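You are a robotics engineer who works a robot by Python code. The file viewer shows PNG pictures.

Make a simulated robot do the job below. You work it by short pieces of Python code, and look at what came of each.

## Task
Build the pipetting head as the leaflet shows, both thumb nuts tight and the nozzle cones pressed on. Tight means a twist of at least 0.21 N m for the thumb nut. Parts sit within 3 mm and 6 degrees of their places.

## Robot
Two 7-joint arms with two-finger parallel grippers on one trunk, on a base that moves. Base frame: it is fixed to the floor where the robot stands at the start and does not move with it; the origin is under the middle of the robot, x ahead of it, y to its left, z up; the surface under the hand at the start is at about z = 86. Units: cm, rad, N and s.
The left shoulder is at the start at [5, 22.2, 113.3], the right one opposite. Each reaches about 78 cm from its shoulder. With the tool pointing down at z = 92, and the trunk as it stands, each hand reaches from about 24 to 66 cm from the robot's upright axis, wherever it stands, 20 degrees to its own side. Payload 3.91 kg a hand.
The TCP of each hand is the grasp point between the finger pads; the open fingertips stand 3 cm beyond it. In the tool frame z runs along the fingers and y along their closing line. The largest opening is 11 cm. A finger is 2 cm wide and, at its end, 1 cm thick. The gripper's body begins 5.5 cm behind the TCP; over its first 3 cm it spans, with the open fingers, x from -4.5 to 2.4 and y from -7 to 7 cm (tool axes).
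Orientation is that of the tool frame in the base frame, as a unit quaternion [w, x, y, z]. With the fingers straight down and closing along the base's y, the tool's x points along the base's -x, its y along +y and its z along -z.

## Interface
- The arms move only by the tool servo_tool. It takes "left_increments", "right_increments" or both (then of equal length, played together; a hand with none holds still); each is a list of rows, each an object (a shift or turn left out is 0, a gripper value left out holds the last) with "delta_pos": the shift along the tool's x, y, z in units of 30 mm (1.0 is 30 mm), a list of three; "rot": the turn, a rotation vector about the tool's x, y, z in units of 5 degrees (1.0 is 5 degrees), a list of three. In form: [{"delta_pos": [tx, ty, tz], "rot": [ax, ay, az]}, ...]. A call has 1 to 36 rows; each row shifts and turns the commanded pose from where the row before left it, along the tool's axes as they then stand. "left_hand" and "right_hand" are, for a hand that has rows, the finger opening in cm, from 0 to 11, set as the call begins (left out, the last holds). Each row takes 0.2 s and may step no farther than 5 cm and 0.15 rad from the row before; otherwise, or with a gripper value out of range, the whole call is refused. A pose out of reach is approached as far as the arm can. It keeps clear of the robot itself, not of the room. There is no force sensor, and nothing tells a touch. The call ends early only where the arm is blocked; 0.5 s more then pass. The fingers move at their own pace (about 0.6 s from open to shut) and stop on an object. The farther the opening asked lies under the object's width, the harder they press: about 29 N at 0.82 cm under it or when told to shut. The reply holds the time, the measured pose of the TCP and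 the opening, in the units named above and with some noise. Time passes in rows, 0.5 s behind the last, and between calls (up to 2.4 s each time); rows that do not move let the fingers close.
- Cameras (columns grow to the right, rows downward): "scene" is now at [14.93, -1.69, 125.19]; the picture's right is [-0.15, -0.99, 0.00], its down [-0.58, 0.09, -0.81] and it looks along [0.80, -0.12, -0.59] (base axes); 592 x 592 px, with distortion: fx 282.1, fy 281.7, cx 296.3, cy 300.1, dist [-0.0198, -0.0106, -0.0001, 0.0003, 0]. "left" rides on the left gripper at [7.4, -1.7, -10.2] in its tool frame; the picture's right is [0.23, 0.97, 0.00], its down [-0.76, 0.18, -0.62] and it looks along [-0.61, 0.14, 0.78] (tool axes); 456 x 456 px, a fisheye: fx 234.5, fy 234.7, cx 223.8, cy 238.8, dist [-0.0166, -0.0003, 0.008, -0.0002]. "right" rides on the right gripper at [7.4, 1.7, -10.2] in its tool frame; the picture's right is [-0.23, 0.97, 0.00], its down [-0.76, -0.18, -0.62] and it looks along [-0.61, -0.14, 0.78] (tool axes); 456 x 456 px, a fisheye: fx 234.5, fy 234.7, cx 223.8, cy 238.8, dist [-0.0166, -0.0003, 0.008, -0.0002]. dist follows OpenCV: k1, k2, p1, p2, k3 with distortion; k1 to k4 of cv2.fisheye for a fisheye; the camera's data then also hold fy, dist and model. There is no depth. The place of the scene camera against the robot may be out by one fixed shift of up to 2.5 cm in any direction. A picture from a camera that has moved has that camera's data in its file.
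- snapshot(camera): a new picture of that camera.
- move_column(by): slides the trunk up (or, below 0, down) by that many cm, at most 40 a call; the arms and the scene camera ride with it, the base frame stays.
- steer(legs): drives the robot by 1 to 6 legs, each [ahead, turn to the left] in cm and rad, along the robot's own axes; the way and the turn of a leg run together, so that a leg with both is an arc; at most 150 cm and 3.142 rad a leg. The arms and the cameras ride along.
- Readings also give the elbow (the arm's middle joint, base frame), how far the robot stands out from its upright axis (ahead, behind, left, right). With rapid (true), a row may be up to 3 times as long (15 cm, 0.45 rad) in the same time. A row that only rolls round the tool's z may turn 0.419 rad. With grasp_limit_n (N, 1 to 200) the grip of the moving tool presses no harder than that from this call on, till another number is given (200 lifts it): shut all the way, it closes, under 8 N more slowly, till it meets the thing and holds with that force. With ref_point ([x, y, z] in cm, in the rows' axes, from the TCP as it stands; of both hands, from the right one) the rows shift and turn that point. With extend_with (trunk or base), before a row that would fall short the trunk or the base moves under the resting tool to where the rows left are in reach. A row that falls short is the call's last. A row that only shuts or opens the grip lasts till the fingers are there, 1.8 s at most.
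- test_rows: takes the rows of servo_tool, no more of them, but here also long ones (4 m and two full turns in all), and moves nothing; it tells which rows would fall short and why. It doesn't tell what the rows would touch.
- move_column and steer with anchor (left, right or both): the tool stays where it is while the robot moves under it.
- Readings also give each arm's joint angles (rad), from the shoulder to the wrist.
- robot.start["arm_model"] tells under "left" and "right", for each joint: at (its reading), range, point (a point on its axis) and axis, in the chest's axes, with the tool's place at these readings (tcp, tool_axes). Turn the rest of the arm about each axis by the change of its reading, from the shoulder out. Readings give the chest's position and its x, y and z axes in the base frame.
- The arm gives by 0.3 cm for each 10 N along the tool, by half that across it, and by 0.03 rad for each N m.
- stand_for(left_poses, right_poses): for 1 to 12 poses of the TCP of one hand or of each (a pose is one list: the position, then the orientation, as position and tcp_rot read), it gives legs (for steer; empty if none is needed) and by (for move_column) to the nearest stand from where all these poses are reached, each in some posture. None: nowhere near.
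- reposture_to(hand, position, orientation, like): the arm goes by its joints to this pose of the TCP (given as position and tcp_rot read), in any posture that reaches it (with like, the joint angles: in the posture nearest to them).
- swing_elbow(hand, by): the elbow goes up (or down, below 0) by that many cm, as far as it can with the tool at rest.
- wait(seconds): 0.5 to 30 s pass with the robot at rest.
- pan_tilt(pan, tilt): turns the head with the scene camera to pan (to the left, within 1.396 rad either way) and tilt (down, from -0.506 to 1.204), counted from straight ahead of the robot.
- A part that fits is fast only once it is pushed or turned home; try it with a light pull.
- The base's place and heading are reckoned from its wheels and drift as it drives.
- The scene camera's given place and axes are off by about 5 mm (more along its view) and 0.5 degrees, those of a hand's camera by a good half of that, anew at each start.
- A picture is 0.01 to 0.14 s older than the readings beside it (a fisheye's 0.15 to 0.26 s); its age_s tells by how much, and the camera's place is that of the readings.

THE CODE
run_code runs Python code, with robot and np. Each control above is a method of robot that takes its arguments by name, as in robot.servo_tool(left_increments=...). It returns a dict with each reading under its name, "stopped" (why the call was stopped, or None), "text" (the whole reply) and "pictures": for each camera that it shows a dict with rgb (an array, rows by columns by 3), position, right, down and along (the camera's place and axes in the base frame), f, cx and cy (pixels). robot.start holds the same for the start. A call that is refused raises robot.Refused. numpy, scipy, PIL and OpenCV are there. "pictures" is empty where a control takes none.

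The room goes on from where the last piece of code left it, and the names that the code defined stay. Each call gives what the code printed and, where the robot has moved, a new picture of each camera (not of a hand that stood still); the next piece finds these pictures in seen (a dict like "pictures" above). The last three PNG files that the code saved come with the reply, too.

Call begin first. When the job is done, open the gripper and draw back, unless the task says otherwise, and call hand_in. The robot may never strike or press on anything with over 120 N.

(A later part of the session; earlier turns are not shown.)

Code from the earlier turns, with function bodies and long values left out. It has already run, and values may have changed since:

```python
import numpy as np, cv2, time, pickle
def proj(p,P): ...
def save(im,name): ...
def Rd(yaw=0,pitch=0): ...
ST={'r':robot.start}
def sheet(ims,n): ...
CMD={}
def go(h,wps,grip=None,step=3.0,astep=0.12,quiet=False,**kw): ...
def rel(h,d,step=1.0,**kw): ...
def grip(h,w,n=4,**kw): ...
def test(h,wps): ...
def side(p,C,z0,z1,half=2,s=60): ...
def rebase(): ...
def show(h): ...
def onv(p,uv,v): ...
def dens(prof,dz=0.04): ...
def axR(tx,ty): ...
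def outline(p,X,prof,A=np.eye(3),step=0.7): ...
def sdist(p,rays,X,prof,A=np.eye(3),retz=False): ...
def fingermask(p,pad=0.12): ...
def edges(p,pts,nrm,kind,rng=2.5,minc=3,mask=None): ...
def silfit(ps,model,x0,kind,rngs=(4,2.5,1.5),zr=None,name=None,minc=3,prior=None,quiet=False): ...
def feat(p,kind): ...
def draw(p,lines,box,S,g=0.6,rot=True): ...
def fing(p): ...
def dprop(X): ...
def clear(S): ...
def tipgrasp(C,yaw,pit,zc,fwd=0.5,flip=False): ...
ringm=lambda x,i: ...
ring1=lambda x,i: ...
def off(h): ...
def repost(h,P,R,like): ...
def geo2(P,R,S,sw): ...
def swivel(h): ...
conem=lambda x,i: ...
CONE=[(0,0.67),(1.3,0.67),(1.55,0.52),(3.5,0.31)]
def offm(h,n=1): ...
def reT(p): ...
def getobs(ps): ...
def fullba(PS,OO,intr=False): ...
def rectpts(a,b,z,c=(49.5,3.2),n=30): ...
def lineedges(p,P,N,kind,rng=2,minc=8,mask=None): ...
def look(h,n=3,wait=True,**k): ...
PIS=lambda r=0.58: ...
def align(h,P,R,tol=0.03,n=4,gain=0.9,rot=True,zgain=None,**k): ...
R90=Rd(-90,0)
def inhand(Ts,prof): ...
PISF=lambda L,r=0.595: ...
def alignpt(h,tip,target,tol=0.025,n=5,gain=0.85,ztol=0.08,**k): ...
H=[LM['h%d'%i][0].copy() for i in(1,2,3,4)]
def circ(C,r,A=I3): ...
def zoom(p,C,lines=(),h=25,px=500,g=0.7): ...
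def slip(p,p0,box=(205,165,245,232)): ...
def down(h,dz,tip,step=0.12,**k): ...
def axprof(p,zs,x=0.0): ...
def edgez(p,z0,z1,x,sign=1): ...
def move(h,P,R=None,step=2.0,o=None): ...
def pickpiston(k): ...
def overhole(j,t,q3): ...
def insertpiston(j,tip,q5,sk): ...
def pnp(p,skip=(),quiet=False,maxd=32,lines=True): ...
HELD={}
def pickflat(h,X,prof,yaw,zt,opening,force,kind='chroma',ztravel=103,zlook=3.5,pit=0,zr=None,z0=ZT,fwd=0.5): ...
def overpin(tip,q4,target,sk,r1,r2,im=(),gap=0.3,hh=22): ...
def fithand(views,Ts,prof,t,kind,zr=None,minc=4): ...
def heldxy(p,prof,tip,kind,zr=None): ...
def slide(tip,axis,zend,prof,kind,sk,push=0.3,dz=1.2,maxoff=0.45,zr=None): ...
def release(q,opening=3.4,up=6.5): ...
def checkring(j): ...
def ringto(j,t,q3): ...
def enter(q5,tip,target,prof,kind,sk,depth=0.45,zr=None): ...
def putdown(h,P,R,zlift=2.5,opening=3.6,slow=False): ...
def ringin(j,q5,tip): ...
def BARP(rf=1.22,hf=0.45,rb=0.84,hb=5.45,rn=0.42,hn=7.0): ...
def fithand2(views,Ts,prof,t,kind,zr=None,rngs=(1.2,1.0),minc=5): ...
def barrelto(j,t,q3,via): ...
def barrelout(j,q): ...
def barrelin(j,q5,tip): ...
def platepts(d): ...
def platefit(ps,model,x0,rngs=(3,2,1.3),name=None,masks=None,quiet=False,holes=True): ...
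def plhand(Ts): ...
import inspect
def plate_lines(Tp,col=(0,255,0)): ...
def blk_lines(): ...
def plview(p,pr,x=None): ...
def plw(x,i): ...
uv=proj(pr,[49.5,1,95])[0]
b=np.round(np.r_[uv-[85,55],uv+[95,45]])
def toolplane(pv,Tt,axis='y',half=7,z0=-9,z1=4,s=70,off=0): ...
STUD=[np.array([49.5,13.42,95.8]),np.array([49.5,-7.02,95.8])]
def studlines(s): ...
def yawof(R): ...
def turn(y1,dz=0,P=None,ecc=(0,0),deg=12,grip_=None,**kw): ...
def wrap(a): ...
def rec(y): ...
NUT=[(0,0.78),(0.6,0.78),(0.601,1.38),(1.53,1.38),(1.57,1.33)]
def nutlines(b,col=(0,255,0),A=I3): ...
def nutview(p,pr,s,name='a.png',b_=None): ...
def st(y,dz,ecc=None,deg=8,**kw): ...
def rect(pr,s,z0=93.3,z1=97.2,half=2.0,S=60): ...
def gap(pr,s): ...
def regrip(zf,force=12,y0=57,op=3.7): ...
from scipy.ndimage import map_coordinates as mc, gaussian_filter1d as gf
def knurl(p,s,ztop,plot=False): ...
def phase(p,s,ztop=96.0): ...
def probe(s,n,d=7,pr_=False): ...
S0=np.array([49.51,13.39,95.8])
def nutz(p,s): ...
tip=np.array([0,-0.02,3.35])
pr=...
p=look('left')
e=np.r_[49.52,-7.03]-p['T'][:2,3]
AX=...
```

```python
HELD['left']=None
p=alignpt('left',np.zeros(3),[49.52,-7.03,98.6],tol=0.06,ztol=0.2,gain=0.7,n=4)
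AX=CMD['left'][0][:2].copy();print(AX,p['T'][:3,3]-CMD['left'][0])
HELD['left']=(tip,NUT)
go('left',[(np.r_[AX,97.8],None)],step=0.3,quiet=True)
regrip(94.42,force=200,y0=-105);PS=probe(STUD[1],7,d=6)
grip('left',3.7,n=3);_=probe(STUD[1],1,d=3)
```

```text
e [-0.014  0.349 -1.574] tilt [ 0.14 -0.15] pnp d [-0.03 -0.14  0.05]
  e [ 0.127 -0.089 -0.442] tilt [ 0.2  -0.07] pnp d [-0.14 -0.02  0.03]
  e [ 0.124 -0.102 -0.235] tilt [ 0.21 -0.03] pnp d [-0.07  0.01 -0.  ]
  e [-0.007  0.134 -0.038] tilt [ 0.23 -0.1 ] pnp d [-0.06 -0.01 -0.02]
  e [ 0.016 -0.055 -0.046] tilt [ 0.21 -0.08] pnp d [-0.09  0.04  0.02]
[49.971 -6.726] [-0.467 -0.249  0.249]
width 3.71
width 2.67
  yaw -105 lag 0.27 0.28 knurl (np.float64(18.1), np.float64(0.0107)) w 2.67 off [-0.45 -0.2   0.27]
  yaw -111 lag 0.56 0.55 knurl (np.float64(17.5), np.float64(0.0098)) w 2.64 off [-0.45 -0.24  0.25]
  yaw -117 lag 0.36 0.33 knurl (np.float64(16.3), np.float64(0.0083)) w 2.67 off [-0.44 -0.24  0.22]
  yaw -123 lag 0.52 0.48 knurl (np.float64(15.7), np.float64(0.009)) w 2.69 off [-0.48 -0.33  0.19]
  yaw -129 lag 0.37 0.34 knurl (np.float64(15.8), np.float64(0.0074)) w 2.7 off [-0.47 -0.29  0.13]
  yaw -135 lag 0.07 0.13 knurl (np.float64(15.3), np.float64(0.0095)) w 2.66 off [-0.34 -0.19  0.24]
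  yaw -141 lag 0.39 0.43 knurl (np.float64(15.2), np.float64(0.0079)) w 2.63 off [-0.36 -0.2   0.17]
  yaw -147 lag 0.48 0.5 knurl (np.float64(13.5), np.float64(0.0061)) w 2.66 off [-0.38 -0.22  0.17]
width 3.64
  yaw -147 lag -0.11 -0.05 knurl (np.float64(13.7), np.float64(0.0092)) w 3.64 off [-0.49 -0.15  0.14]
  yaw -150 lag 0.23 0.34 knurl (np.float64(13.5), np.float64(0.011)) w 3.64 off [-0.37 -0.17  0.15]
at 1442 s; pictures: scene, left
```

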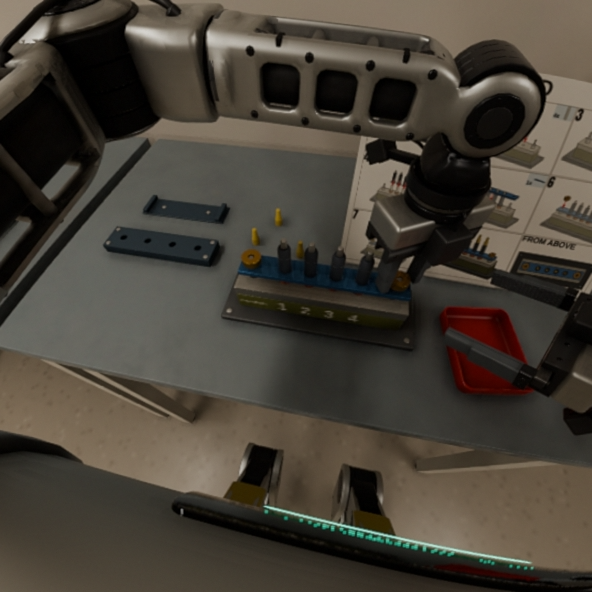

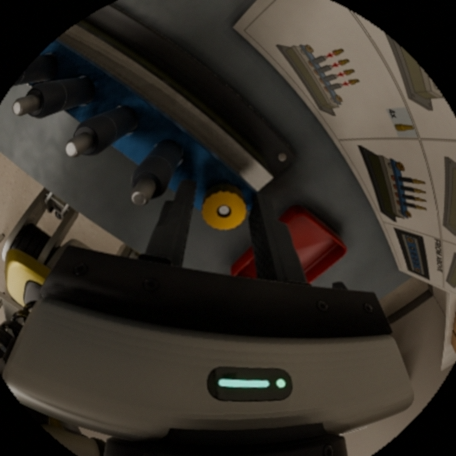

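```python
rel('left',[0,0,8],step=1.0,quiet=True);turn(-90,deg=15);HELD['left']=None
go('left',[([52,10,107],R90),([61.3,17.1,104],R90)],step=2.5,grip=3.0,grasp_limit_n=14)
W=[([44.5,-17,101],Rd(60,66)),([43.75,-15,101.9],Rd(68,62))];test('right',W)
go('right',W,step=1.5,astep=0.09)
p=look('left');pr=look('right')
uv=proj(pr,[49.5,2,98])[0];b=np.round(np.r_[uv-[60,45],uv+[70,55]])
save(np.hstack([draw(pr,[],b,7),draw(pr,blk_lines(),b,7)]),'a.png')
```

```text
left [ 61.24  17.   104.3 ] ypr [-90.   -0.2  -0.3] w 2.98 q [1.765, 0.675, -1.609, 1.569, 1.726, -1.656, -0.668] elb [ 42.  38. 121.] zc 115.93
  est-cmd [-0.115 -0.15   0.294] [-0.085  0.243 -0.037]
right hand would fall short: row 1, 2 (row 1: joint 4 at its end (1 is at the shoulder); short by 2.9 cm and 0.122 rad; another posture of the arm reaches the last pose; with extend_with the robot looks for a place from which the rows are in reach)
!! right hand out of reach, approached as far as the arm can: row 1 (row 1: joint 4 at its end (1 is at the shoulder); short by 0.8 cm and 0.035 rad)
right [ 44.87 -17.42  98.17] ypr [ 54.6 -71.2   1. ] w 10.99 q [1.744, 1.634, -2.321, 2.485, 2.796, -0.037, -1.716] elb [ 17. -53. 114.] zc 115.93
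  est-cmd [ 1.104 -2.455 -3.718] [  8.34   -4.196 -12.478]
Traceback (most recent call last):
  File "code137", line 4, in <module>
    go('right',W,step=1.5,astep=0.09)
    ~~^^^^^^^^^^^^^^^^^^^^^^^^^^^^^^^
RuntimeError: move ended short
at 1449 s; pictures: scene, left
```

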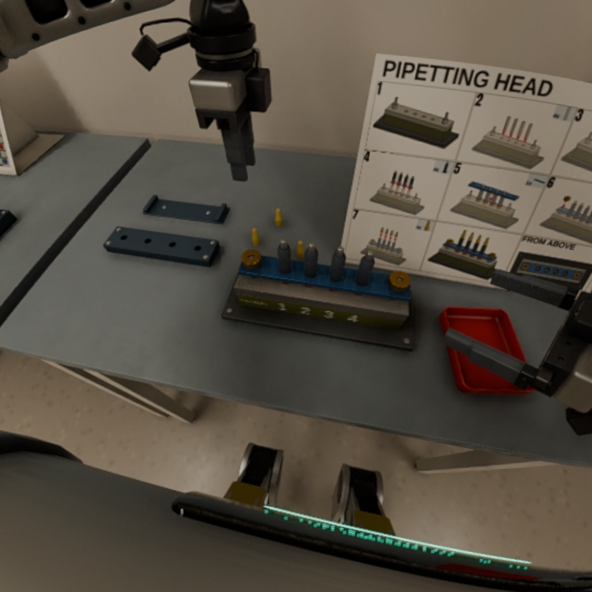

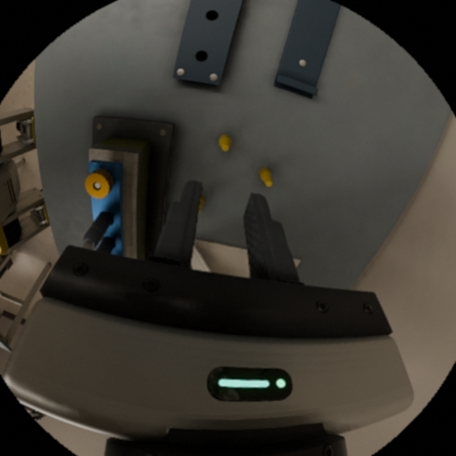

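```python
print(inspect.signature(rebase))
r=robot.move_column(by=6);print(r['stopped']);ST['r']=r
rebase()
show('left');show('right');print(CMD)
for W in ([([46,-15.5,103.5],Rd(64,68))],[([46,-15,103],Rd(68,66))],[([45,-14.5,102.5],Rd(66,64))]):
    test('right',W);print(np.array(W[0][0])+W[0][1]@[7.4,1.7,-10.2])
```

```text
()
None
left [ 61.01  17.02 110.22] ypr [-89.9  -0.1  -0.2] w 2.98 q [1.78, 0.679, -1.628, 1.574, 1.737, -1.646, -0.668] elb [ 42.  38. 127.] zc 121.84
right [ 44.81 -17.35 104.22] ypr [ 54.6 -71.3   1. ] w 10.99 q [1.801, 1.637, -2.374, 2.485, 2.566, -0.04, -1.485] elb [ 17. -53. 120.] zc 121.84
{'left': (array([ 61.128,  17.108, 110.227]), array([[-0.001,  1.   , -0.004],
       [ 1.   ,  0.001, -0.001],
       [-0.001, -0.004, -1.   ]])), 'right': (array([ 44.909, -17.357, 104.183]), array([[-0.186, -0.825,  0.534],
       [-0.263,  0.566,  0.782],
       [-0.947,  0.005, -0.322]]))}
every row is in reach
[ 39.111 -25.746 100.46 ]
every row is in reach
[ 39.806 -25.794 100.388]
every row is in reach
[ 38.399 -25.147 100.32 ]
at 1451 s; pictures: scene, right, left
```

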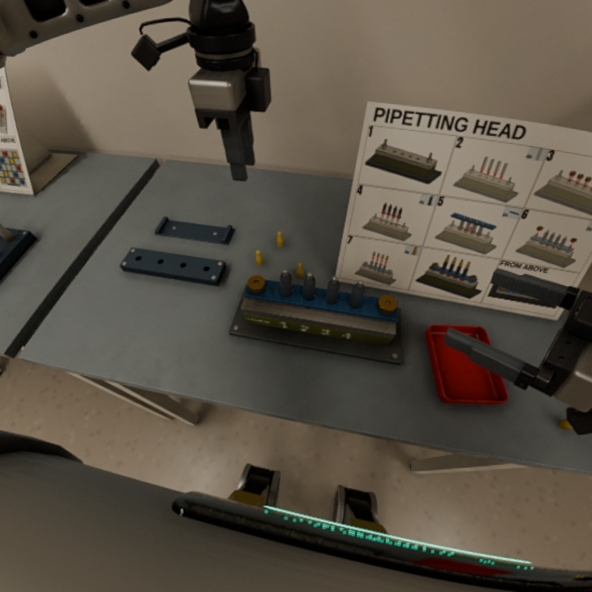

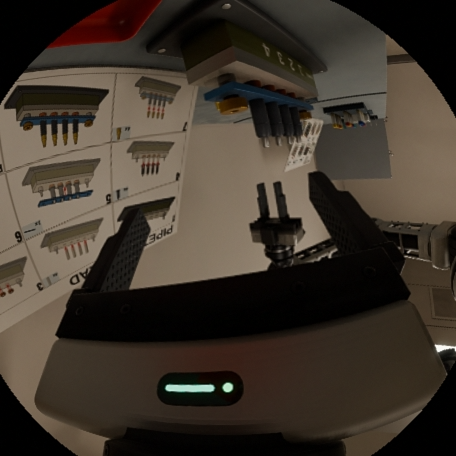

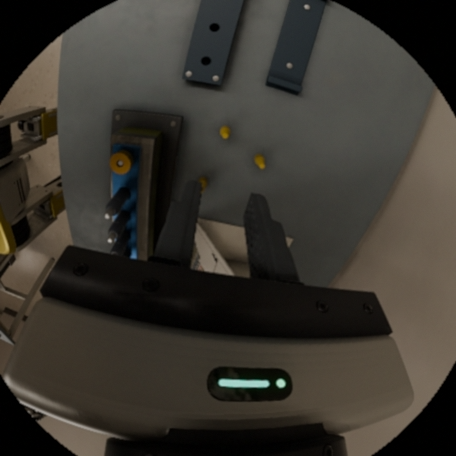

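```python
pr=look('right')
uv=proj(pr,[49.5,2,98])[0];b=np.round(np.r_[uv-[50,35],uv+[60,45]])
save(np.hstack([draw(pr,[],b,8),draw(pr,blk_lines(),b,8)]),'b.png')
tN,q3,im=pickflat('left',[61.3,17.1],CONE,-90,0.45,3.0,14,kind='chroma',ztravel=100)
print(q3['w'],np.degrees(q3['T'][:2,2]))
save(np.hstack([cv2.resize(im,(600,600)),zoom(q3,(q3['T']@np.r_[tN-[0,0,1.5],1])[:3],h=45,px=600)]),'a.png')
```

```text
pnp right ['s2', 's4'] 45 d [ 0.038 -0.074 -0.141] sd [0.02  0.027 0.055] med 0.38 tcp [ 44.902 -17.388 104.058]
  pick e [-0.123  0.228 -3.335] part [61.236 17.155]
  pick e [-0.124 -0.114 -0.196] part [61.274 17.127]
  pick e [ 0.012  0.052 -0.111] part [61.281 17.131]
  pick e [0.035 0.002 0.204] part [61.253 17.17 ]
  foot in tool [0.    0.019 3.247]
width 1.33
1.33 [0.262 0.055]
at 1463 s; pictures: scene, left, b.png, a.png
```

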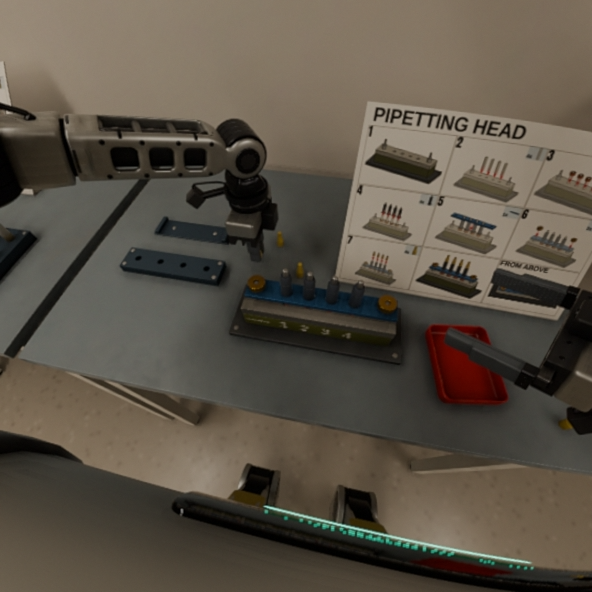

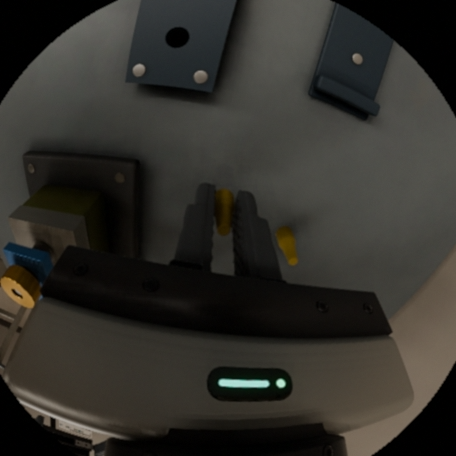

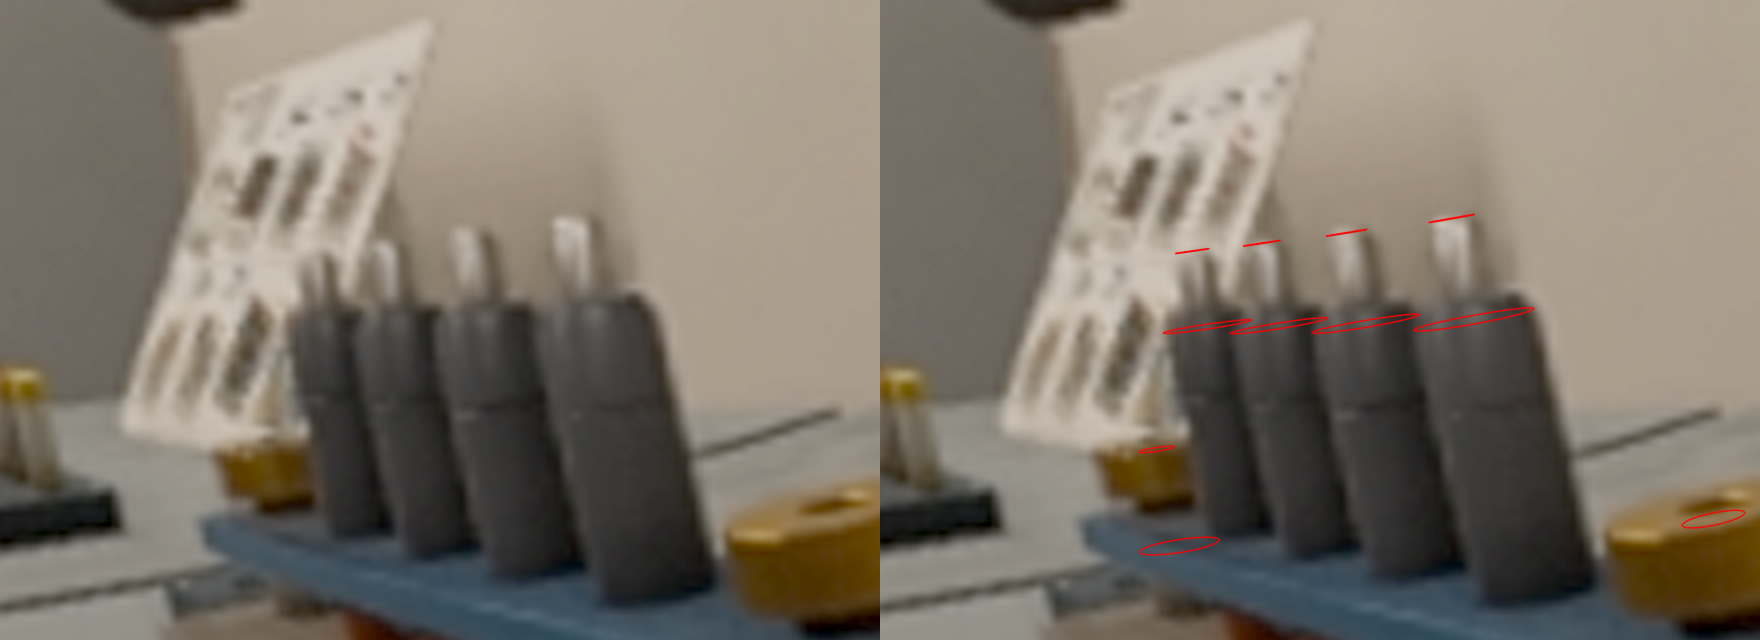

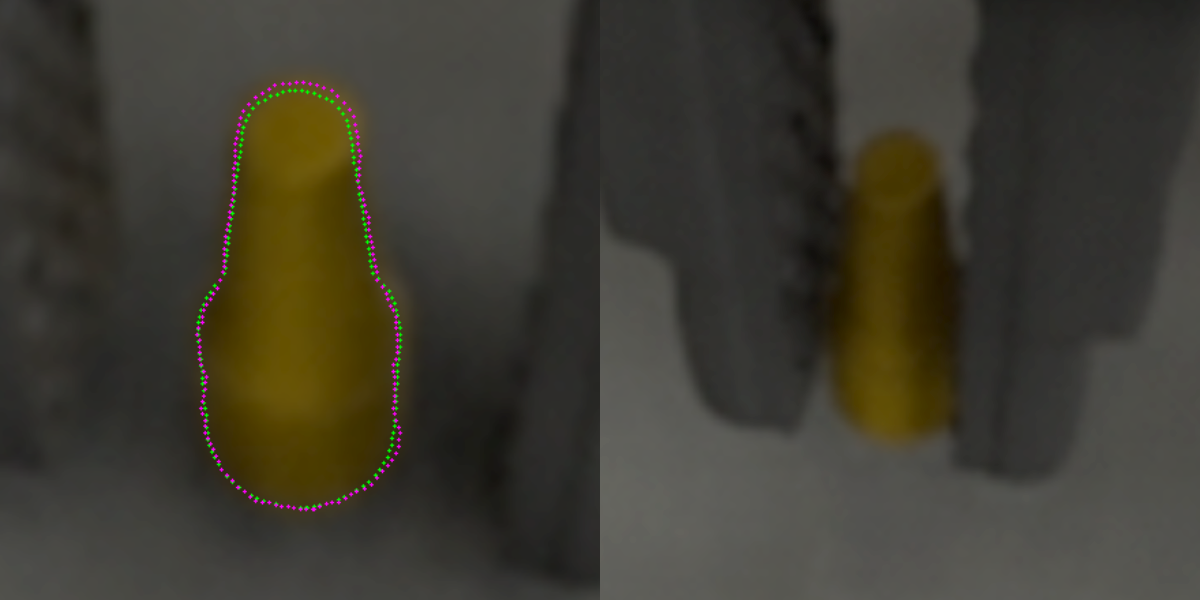

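```python
NIP=[np.array([h_[0],h_[1],100.03]) for h_ in H[:4]]
def conelines(b,col=(0,255,0)): return [(circ(np.array(b)+[0,0,z],r),col) for z,r in ((0,0.68),(1.3,0.68),(3.55,0.33))]
def niplines(n): return [(circ(n,0.33),(255,0,0)),(circ([n[0],n[1],98.85],0.46),(255,0,0)),(circ([n[0],n[1],98.6],0.87),(255,0,0))]
def coneview(p,pr,n,name='a.png',b_=None):
    b_=(p['T']@np.r_[tip,1])[:3] if b_ is None else b_;L=conelines(b_)+niplines(n)
    im=[zoom(p,n+[0,0,0.6],h=42,px=450),zoom(p,n+[0,0,0.6],L,h=42,px=450),zoom(pr,n+[0,0,0.3],h=20,px=450),zoom(pr,n+[0,0,0.3],L,h=20,px=450)]
    if name:save(sheet(im,4),name)
    return im
tip=np.array([tN[0]-0.04,-0.02,tN[2]+0.08]);HELD['left']=(tip,CONE)
go('left',[(np.r_[CMD['left'][0][:2],105.5],R90),([49.7,8.7,105.5],R90),([49.7,8.7,104.6],R90)],step=2.0,quiet=True)
p=look('left');pr=look('right')
print(heldxy(p,CONE,tip,'chroma'),tip)
_=coneview(p,pr,NIP[0])
```

```text
pnp left ['s1', 's3', 'r1', 'r3'] 35 d [-0.052 -0.049  0.023] sd [0.021 0.019 0.035] med 0.33 tcp [ 49.644   8.622 104.448]
 pnp right ['s2', 's4'] 33 d [ 0.017 -0.044 -0.153] sd [0.021 0.024 0.053] med 0.28 tcp [ 44.913 -17.401 104.095]
[ 0.042 -0.015] [-0.04  -0.02   3.327]
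Traceback (most recent call last):
  File "code140", line 13, in <module>
    _=coneview(p,pr,NIP[0])
  File "code140", line 7, in coneview
    if name:save(sheet(im,4),name)
                 ~~~~~^^^^^^
  File "code12", line 12, in sheet
    return np.vstack([np.hstack(ims[i:i+n]) for i in range(0,len(ims),n)])
                      ~~~~~~~~~^^^^^^^^^^^^
ValueError: all the input array dimensions except for the concatenation axis must match exactly, but along dimension 0, the array at index 0 has size 449 and the array at index 2 has size 450
at 1468 s; pictures: scene, left
```

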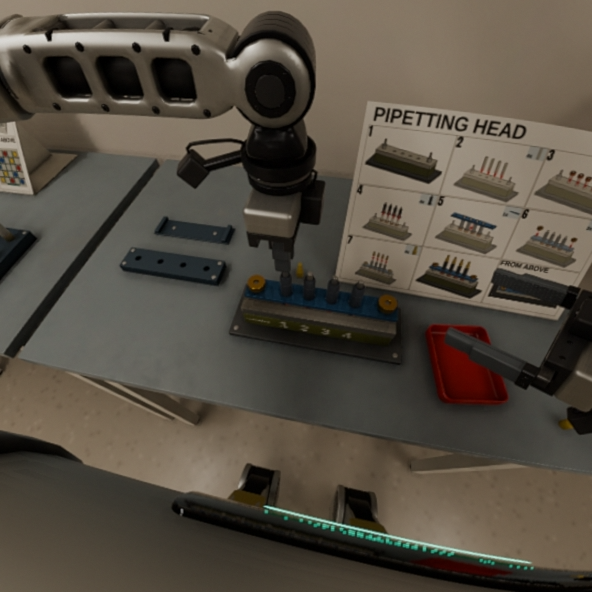

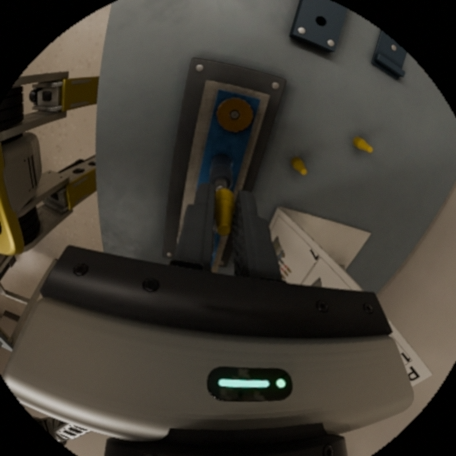

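```python
def coneview(p,pr,n,name='a.png',b_=None):
    b_=(p['T']@np.r_[tip,1])[:3] if b_ is None else b_;L=conelines(b_)+niplines(n)
    im=[zoom(p,n+[0,0,0.6],h=45,px=450),zoom(p,n+[0,0,0.6],L,h=45,px=450),zoom(pr,n+[0,0,0.3],h=20,px=450),zoom(pr,n+[0,0,0.3],L,h=20,px=450)]
    if name:save(sheet(im,4),name)
    return im
tip[0]=0.02
_=coneview(p,pr,NIP[0]);print((p['T']@np.r_[tip,1])[:3],np.degrees(p['T'][:2,2]))
```

```text
[ 49.638   8.642 101.121] [0.239 0.014]
at 1468 s; pictures: a.png
```

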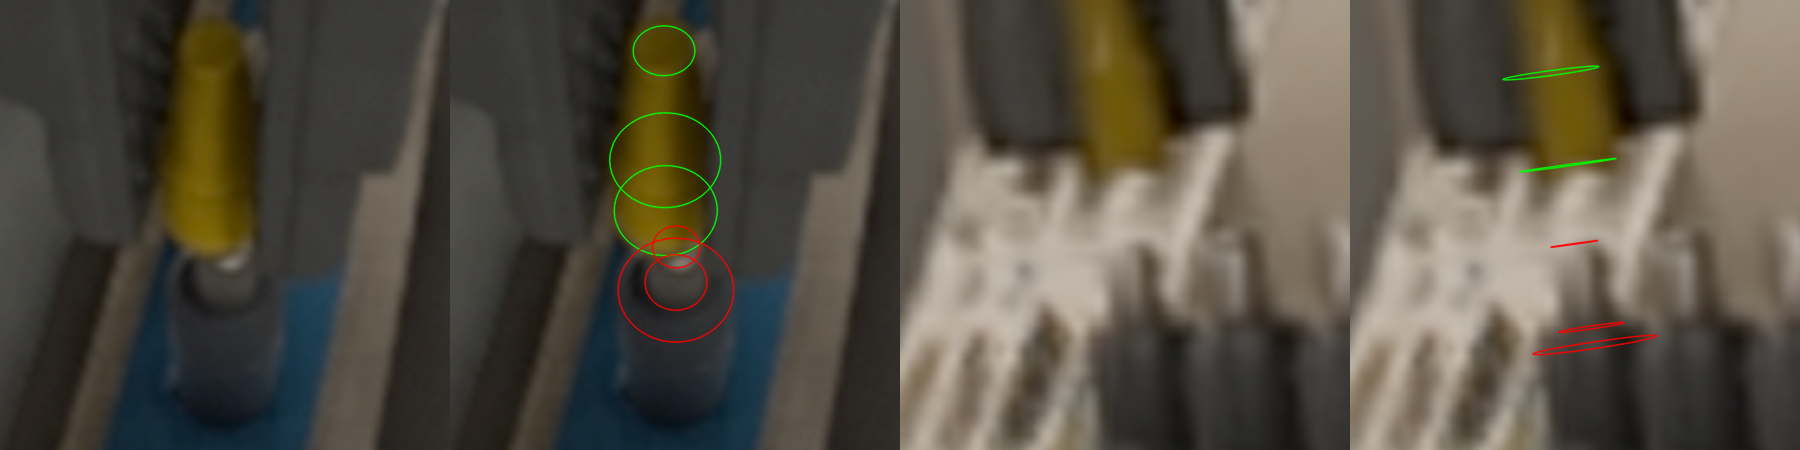

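```python
tip=np.array([0.0,0.0,3.35]);HELD['left']=(tip,CONE)
def cone_on(n):
    p=alignpt('left',tip,n+[0,0,0.35],tol=0.045,ztol=0.14,gain=0.7,n=5)
    o0=p['T'][2,3]-CMD['left'][0][2];h0=heldxy(p,CONE,tip,'chroma');print('free z offset',round(o0,3),h0)
    p=down('left',0.6,tip,step=0.15)
    for i in range(7):
        p=down('left',0.2,tip);print('     held',heldxy(p,CONE,tip,'chroma').round(3))
        if p['T'][2,3]-CMD['left'][0][2]>o0+0.25: print('contact');break
    return p,o0
p,o0=cone_on(NIP[0])
pr=look('right',quiet=True);_=coneview(p,pr,NIP[0])
```

```text
e [-0.153 -0.028 -0.73 ] tilt [ 0.3 -0. ] pnp d [-0.09 -0.03  0.01]
  e [-0.06  -0.006 -0.268] tilt [ 0.22 -0.04] pnp d [-0.09 -0.04 -0.02]
  e [-0.06  -0.007 -0.064] tilt [ 0.26 -0.04] pnp d [-0.07 -0.05  0.01]
  e [-0.065 -0.008 -0.076] tilt [ 0.26 -0.05] pnp d [-0.06 -0.04  0.01]
  e [ 0.035  0.011 -0.083] tilt [ 0.24 -0.05] pnp d [-0.07 -0.03 -0.03]
free z offset 0.01 [ 0.066 -0.011]
  tip [49.535  8.621 99.8  ] tcp-cmd [ 0.058 -0.042 -0.053] tilt [ 0.24 -0.06] w 1.33
  tip [49.529  8.619 99.529] tcp-cmd [ 0.047 -0.044 -0.124] tilt [ 0.32 -0.05] w 1.33
     held [ 0.119 -0.004]
  tip [49.483  8.578 99.367] tcp-cmd [ 0.003 -0.086 -0.087] tilt [ 0.28 -0.04] w 1.33
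     held [ 0.111 -0.002]
  tip [49.454  8.586 99.105] tcp-cmd [-0.026 -0.08  -0.148] tilt [ 0.28 -0.01] w 1.33
     held [0.07  0.018]
  tip [49.463  8.594 99.035] tcp-cmd [-0.021 -0.072 -0.019] tilt [ 0.34 -0.01] w 1.33
     held [0.073 0.003]
  tip [49.547  8.579 99.019] tcp-cmd [ 0.062 -0.081  0.166] tilt [ 0.38 -0.1 ] w 1.33
     held [0.077 0.001]
  tip [49.539  8.553 98.83 ] tcp-cmd [ 0.056 -0.103  0.177] tilt [ 0.32 -0.17] w 1.35
     held [0.   0.04]
  tip [49.493  8.557 98.727] tcp-cmd [-0.    -0.09   0.274] tilt [ 0.5  -0.33] w 1.31
     held [-0.068  0.049]
contact
at 1483 s; pictures: scene, left, a.png
```

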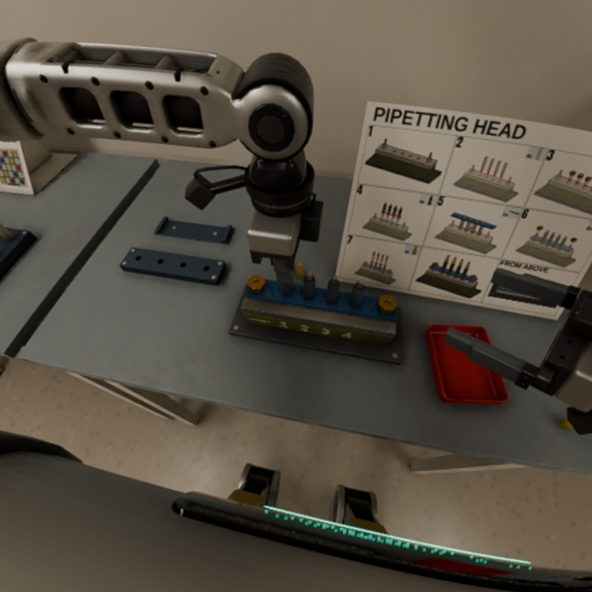

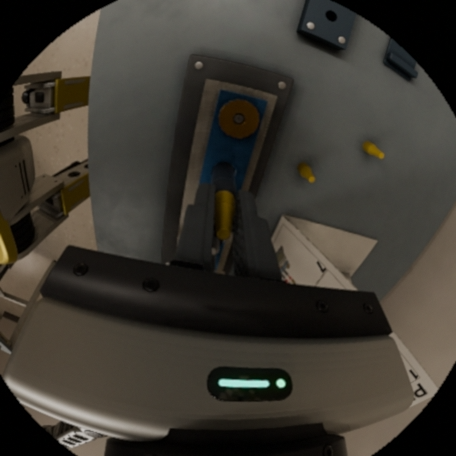

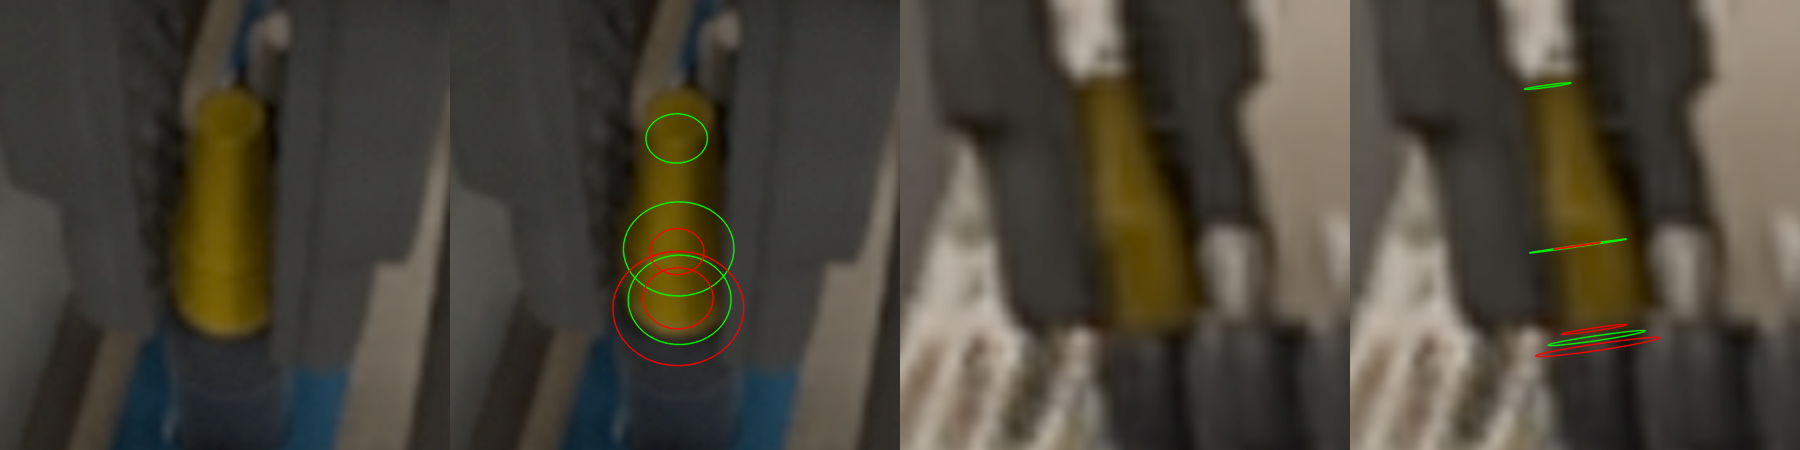

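```python
def unhand(up=4.6):
    q=look('left',quiet=True)
    rel('left',[0,0,max(0,q['T'][2,3]-CMD['left'][0][2]-o0)],step=0.2,quiet=True)
    grip('left',2.8,n=4);HELD['left']=None
    rel('left',[0,0,up],step=0.8,quiet=True)
unhand()
p=look('left');pr=look('right');PR0=pr
def conetop(pr,n,z0=101.5,z1=103.5):
    "height of the cone's top in a side view"
    im,zz,half,S=rect(pr,n,z0=z0,z1=z1,half=1,S=100);im=im.astype(float);Y=(im[:,:,0]+im[:,:,1])/2-im[:,:,2]
    c=Y[:,85:115].mean(1);d=gf(c,5,order=1);i=np.argmax(d);w=np.clip(d-0.5*d[i],0,None);w[:max(0,i-25)]=0;w[i+25:]=0
    return round(zz-(w*np.arange(len(w))).sum()/w.sum()/S,3)
print(conetop(pr,NIP[0]))
save(np.hstack([side(pr,NIP[0],97.5,103.5,s=130),zoom(p,NIP[0],h=39,px=780)]),'a.png')
```

```text
width 2.81
 pnp left ['s1', 's3', 'r1', 'r3'] 48 d [-0.06  -0.004  0.012] sd [0.023 0.021 0.035] med 0.23 tcp [ 49.465   8.593 106.438]
 pnp right ['s2', 's4'] 34 d [ 0.044 -0.042 -0.163] sd [0.021 0.024 0.051] med 0.24 tcp [ 44.914 -17.425 104.105]
102.39
at 1488 s; pictures: scene, left, a.png
```

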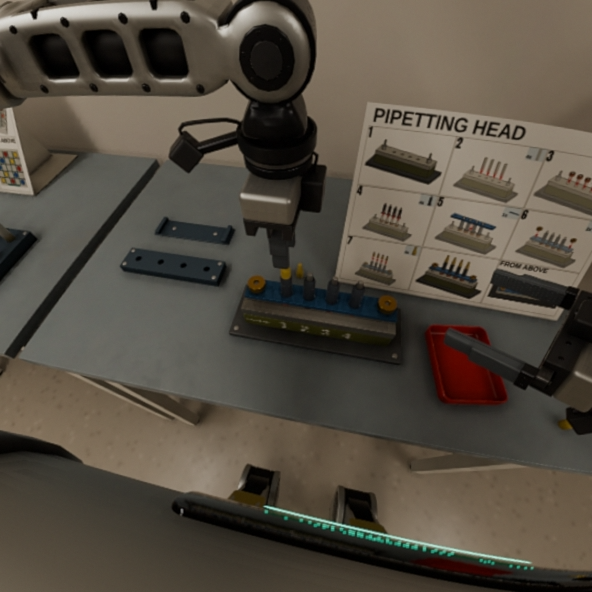

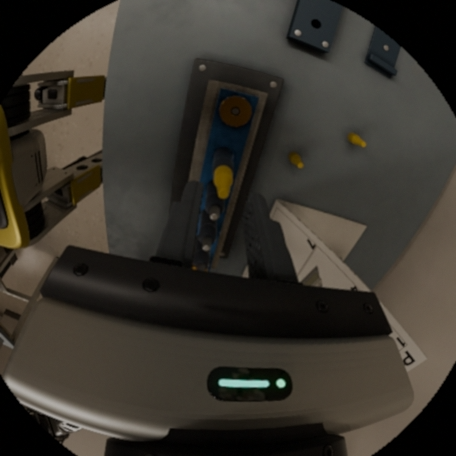

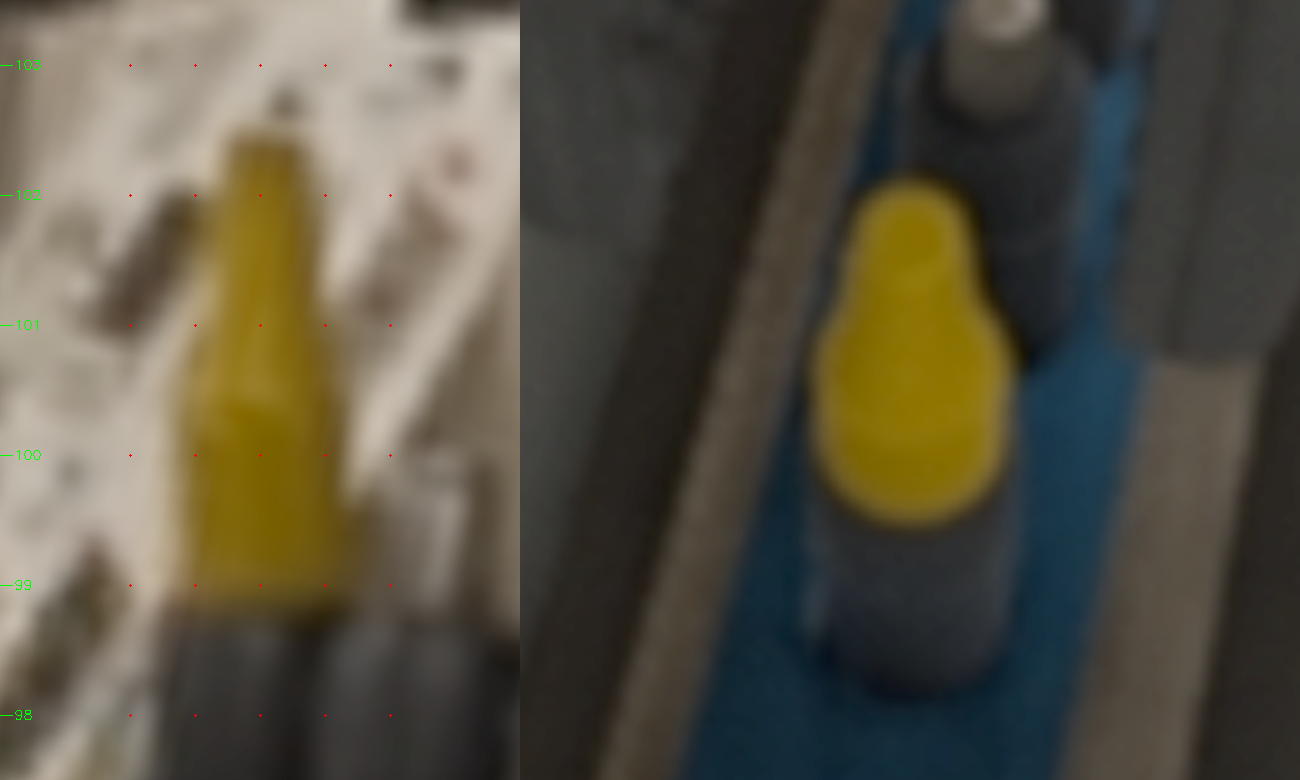

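```python
def press(n,fmax=25,ztop=102.4):
    grip('left',0,n=4,grasp_limit_n=20)
    ft=np.array([0,-0.01,3.0])
    p=alignpt('left',ft,np.r_[n[:2],ztop+0.45],tol=0.07,ztol=0.15,gain=0.7,n=4)
    p=down('left',0.2,ft);o=p['T'][2,3]-CMD['left'][0][2]
    for i in range(8):
        rel('left',[0,0,-0.2],step=0.1,quiet=True);p=look('left',quiet=True);pr=look('right',quiet=True,wait=False)
        f=(p['T'][2,3]-CMD['left'][0][2]-o)/0.03
        print('  tips',(p['T']@np.r_[ft,1])[:3].round(3),'N',round(f,1),'top',conetop(pr,n),'w',p['w'],'tilt',np.degrees(p['T'][:2,2]).round(2))
        if f>fmax-3:break
    im=side(pr,n,97.5,103.5,s=130)
    rel('left',[0,0,f*0.03+1.0],step=0.3,quiet=True)
    p=look('left',quiet=True);pr=look('right',quiet=True,wait=False);print('  after: top',conetop(pr,n))
    return p,pr,im
p,pr,im=press(NIP[0])
save(np.hstack([side(PR0,NIP[0],97.5,103.5,s=130),im,side(pr,NIP[0],97.5,103.5,s=130)]),'a.png')
```

```text
width 0.0
  e [ 0.019  0.023 -0.592] tilt [ 0.38 -0.25] pnp d [-0.05 -0.03  0.01]
  e [ 0.036 -0.062 -0.207] tilt [ 0.36 -0.24] pnp d [-0.06 -0.01 -0.04]
  e [ 0.004  0.031 -0.01 ] tilt [ 0.32 -0.24] pnp d [-0.04 -0.05  0.  ]
  tip [ 49.383   8.552 102.665] tcp-cmd [-0.128 -0.075 -0.225] tilt [ 0.37 -0.22] w 0.0
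  tips [ 49.449   8.552 102.551] N 2.8 top 102.154 w 0.0 tilt [ 0.38 -0.18]
  tips [ 49.427   8.475 102.548] N 9.4 top 102.186 w 0.0 tilt [ 0.5  -0.25]
  tips [ 49.551   8.459 102.564] N 16.6 top 102.064 w 0.0 tilt [ 0.5  -0.29]
  tips [ 49.582   8.423 102.541] N 22.5 top 102.074 w 0.0 tilt [ 0.65 -0.37]
  after: top 102.398
at 1501 s; pictures: scene, left, a.png
```

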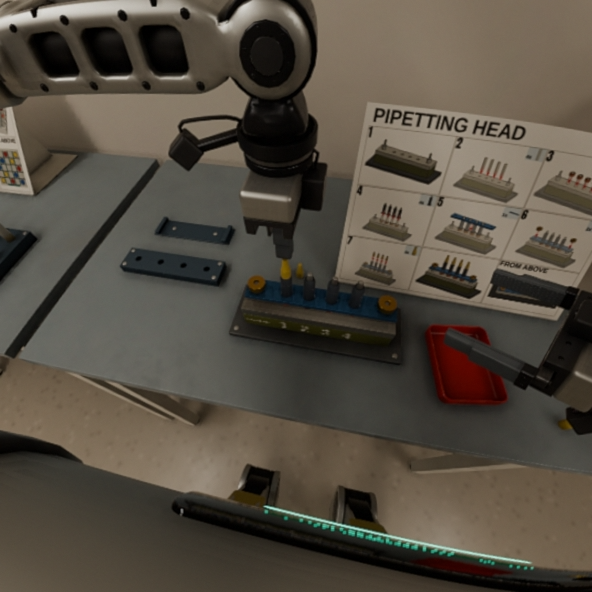

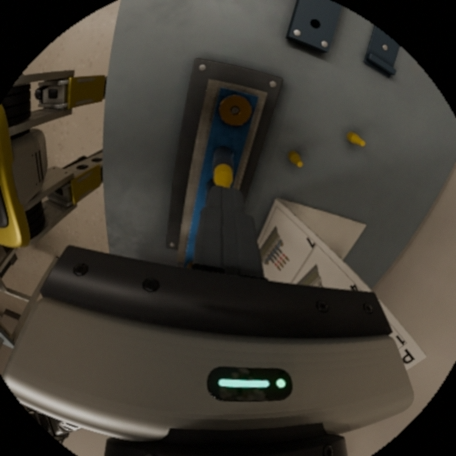

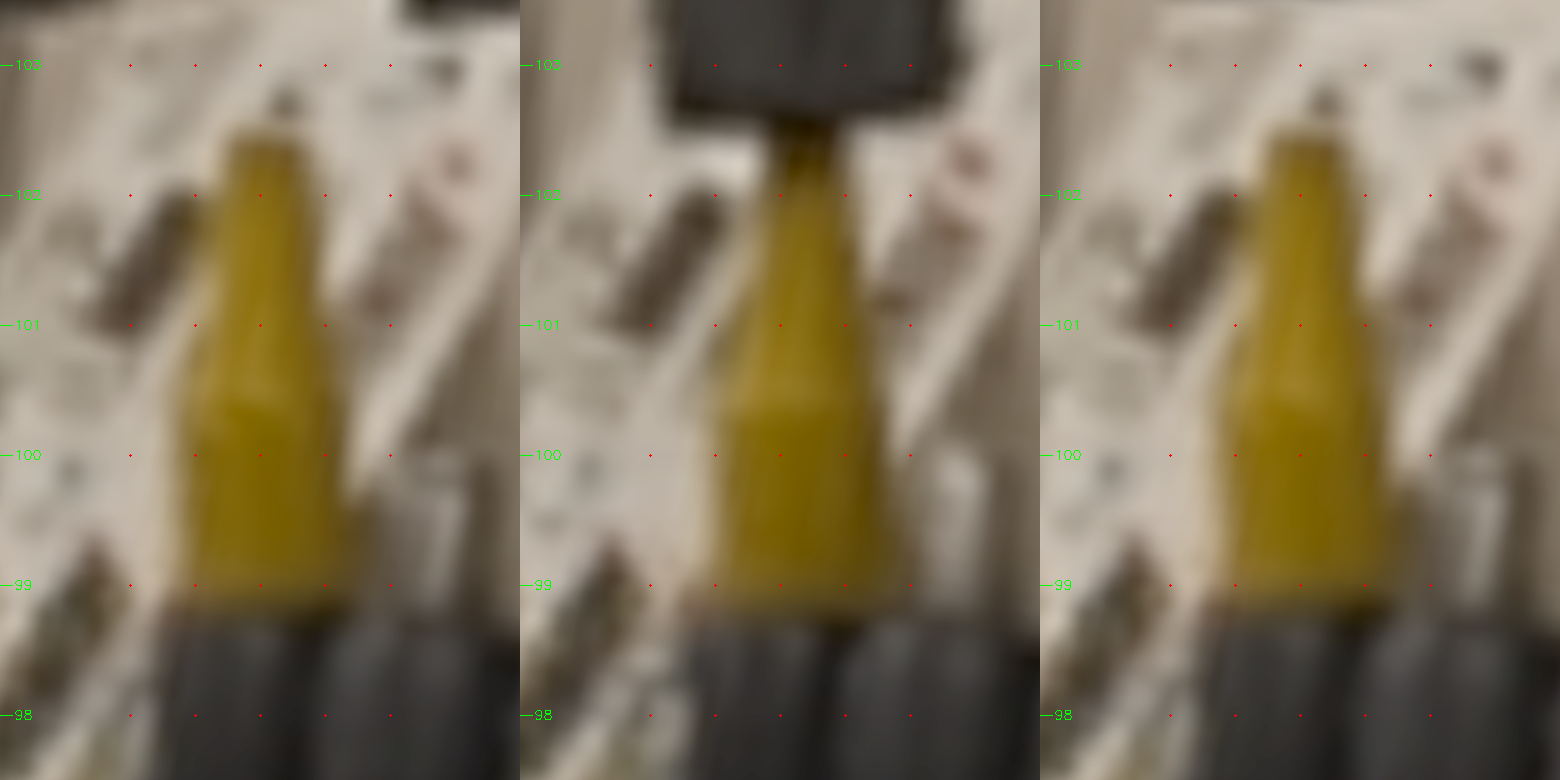

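```python
def pulltest(n,force=5):
    grip('left',2.8,n=3)
    ft=np.array([0,-0.01,3.0])
    p=alignpt('left',ft,np.r_[n[:2],102.9],tol=0.15,ztol=0.4,gain=0.7,n=2)
    rel('left',[0,0,99.25-(p['T']@np.r_[ft,1])[2]],step=0.6,quiet=True)
    p=alignpt('left',ft,np.r_[n[:2],99.25],tol=0.07,ztol=0.15,gain=0.7,n=2)
    grip('left',0,n=10,grasp_limit_n=force)
    p=look('left',quiet=True);z0=p['T'][2,3];c0=CMD['left'][0][2];pr=look('right',quiet=True,wait=False);ims=[side(pr,n,97.5,103.5,s=100)]
    for i in range(3):
        rel('left',[0,0,0.2],step=0.07,quiet=True);p=look('left',quiet=True);pr=look('right',quiet=True,wait=False)
        print('  cmd up',round(CMD['left'][0][2]-c0,2),'tcp up',round(p['T'][2,3]-z0,3),'w',p['w'],'top',conetop(pr,n));ims.append(side(pr,n,97.5,103.5,s=100))
    return ims
ims=pulltest(NIP[0]);save(np.hstack(ims),'a.png')
```

```text
width 2.78
  e [-0.001  0.076 -0.775] tilt [ 0.35 -0.23] pnp d [-0.06 -0.02 -0.1 ]
  e [-0.095 -0.063 -0.135] tilt [ 0.35 -0.19] pnp d [-0.03 -0.   -0.05]
  e [ 0.046 -0.018  0.071] tilt [ 0.46 -0.23] pnp d [-0.06 -0.01 -0.07]
width 1.37
  cmd up 0.2 tcp up 0.121 w 1.38 top 102.346
  cmd up 0.4 tcp up 0.345 w 1.37 top 102.338
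  cmd up 0.6 tcp up 0.582 w 1.37 top 102.346
at 1513 s; pictures: scene, left, a.png
```

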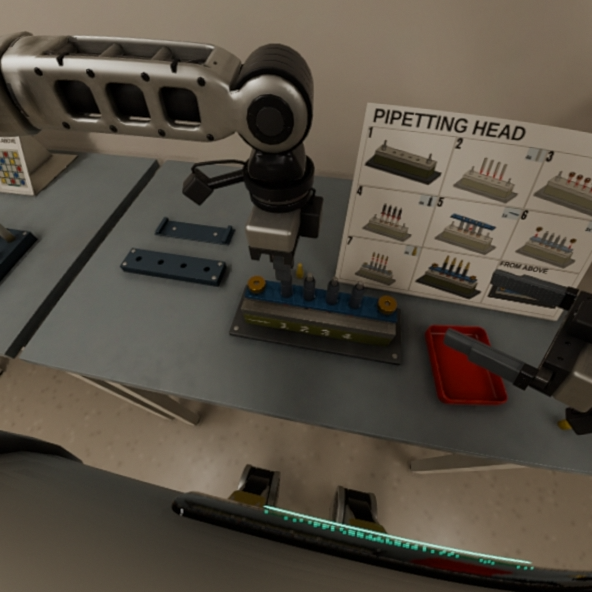

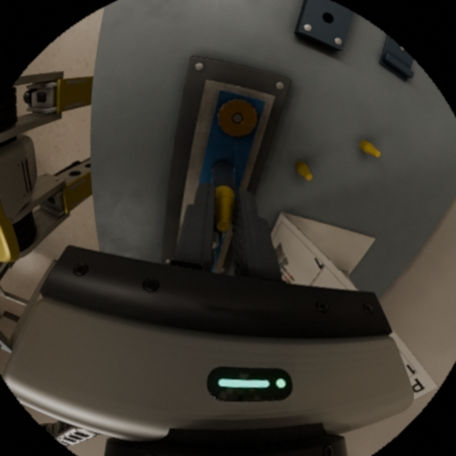

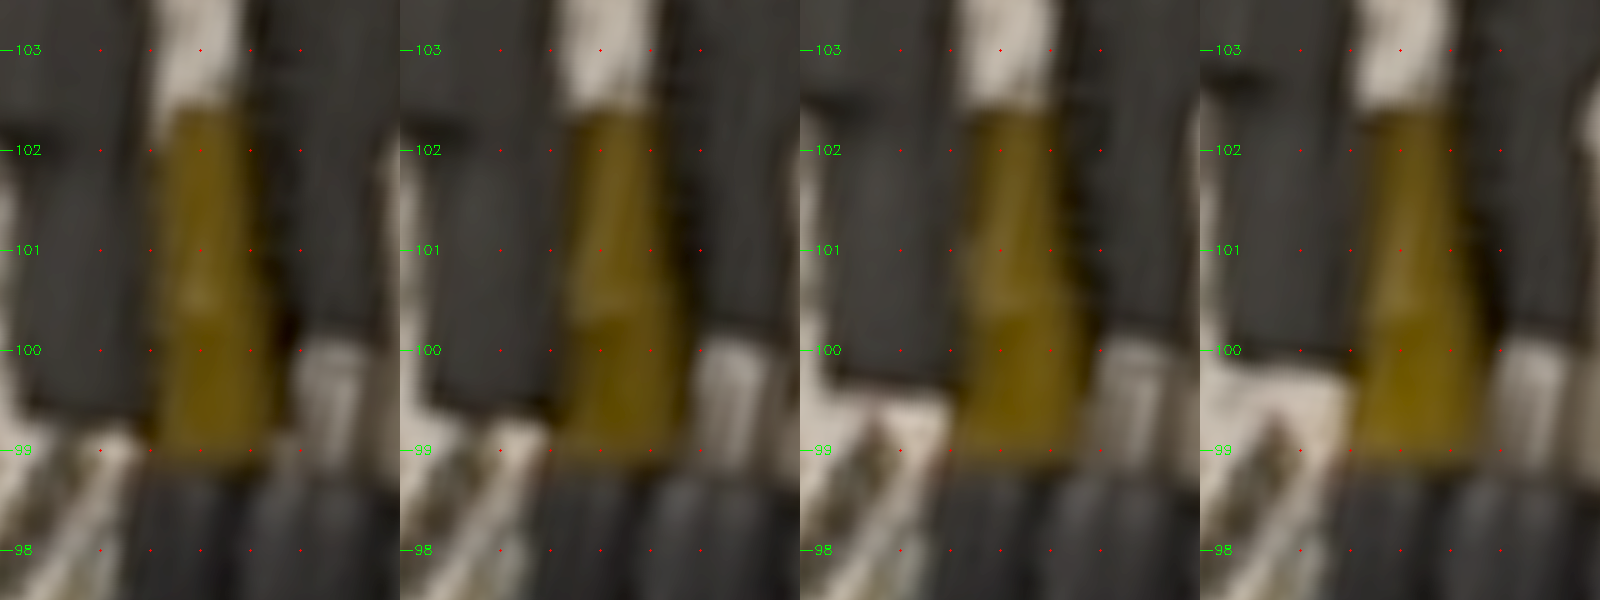

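```python
grip('left',3.0,n=4,grasp_limit_n=14);rel('left',[0,0,4.2],step=0.8,quiet=True)
def fetchcone(X,n,yaw=-90):
    go('left',[(np.r_[CMD['left'][0][:2],107],None),(np.r_[X[0],X[1],107] if X[1]>12 else np.r_[X[0]-1,X[1]+4,107],Rd(yaw,0))],step=2.5,quiet=True,grip=3.0)
    tN,q3,im=pickflat('left',X,CONE,yaw,0.45,3.0,18,kind='chroma',ztravel=100)
    global tip
    tip=np.array([tN[0],0.0,tN[2]+0.1]);HELD['left']=(tip,CONE);print('w',q3['w'],'held',heldxy(q3,CONE,tip,'chroma'))
    go('left',[(np.r_[CMD['left'][0][:2],107],R90),([n[0],n[1],107],R90),([n[0],n[1],104.7],R90)],step=2.0,quiet=True)
    p=look('left');pr=look('right',wait=False)
    print('held',heldxy(p,CONE,tip,'chroma'),tip,(p['T']@np.r_[tip,1])[:3])
    save(sheet(coneview(p,pr,n,None)+[cv2.resize(im,(450,450))],4),'a.png')
    return p,pr
p,pr=fetchcone([67.3,14.0],NIP[1])
```

```text
width 3.05
  pick e [ 0.11   0.117 -3.512] part [67.24  14.097]
  pick e [-0.238  0.175 -0.166] part [67.33  13.954]
  pick e [-0.097 -0.022  0.024] part [67.357 13.959]
  pick e [ 0.     0.001 -0.03 ] part [67.393 13.978]
  foot in tool [ 0.009 -0.021  3.48 ]
width 1.35
w 1.35 held [-0.11   0.021]
 pnp left ['s1', 's3'] 42 d [-0.075 -0.035  0.009] sd [0.024 0.02  0.041] med 0.29 tcp [ 49.397   4.873 104.658]
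 pnp right ['s2', 's4'] 32 d [ 0.026 -0.027 -0.189] sd [0.02  0.024 0.053] med 0.27 tcp [ 44.91  -17.425 104.105]
held [-0.081  0.022] [0.009 0.    3.58 ] [ 49.399   4.87  101.078]
at 1534 s; pictures: scene, left, a.png
```

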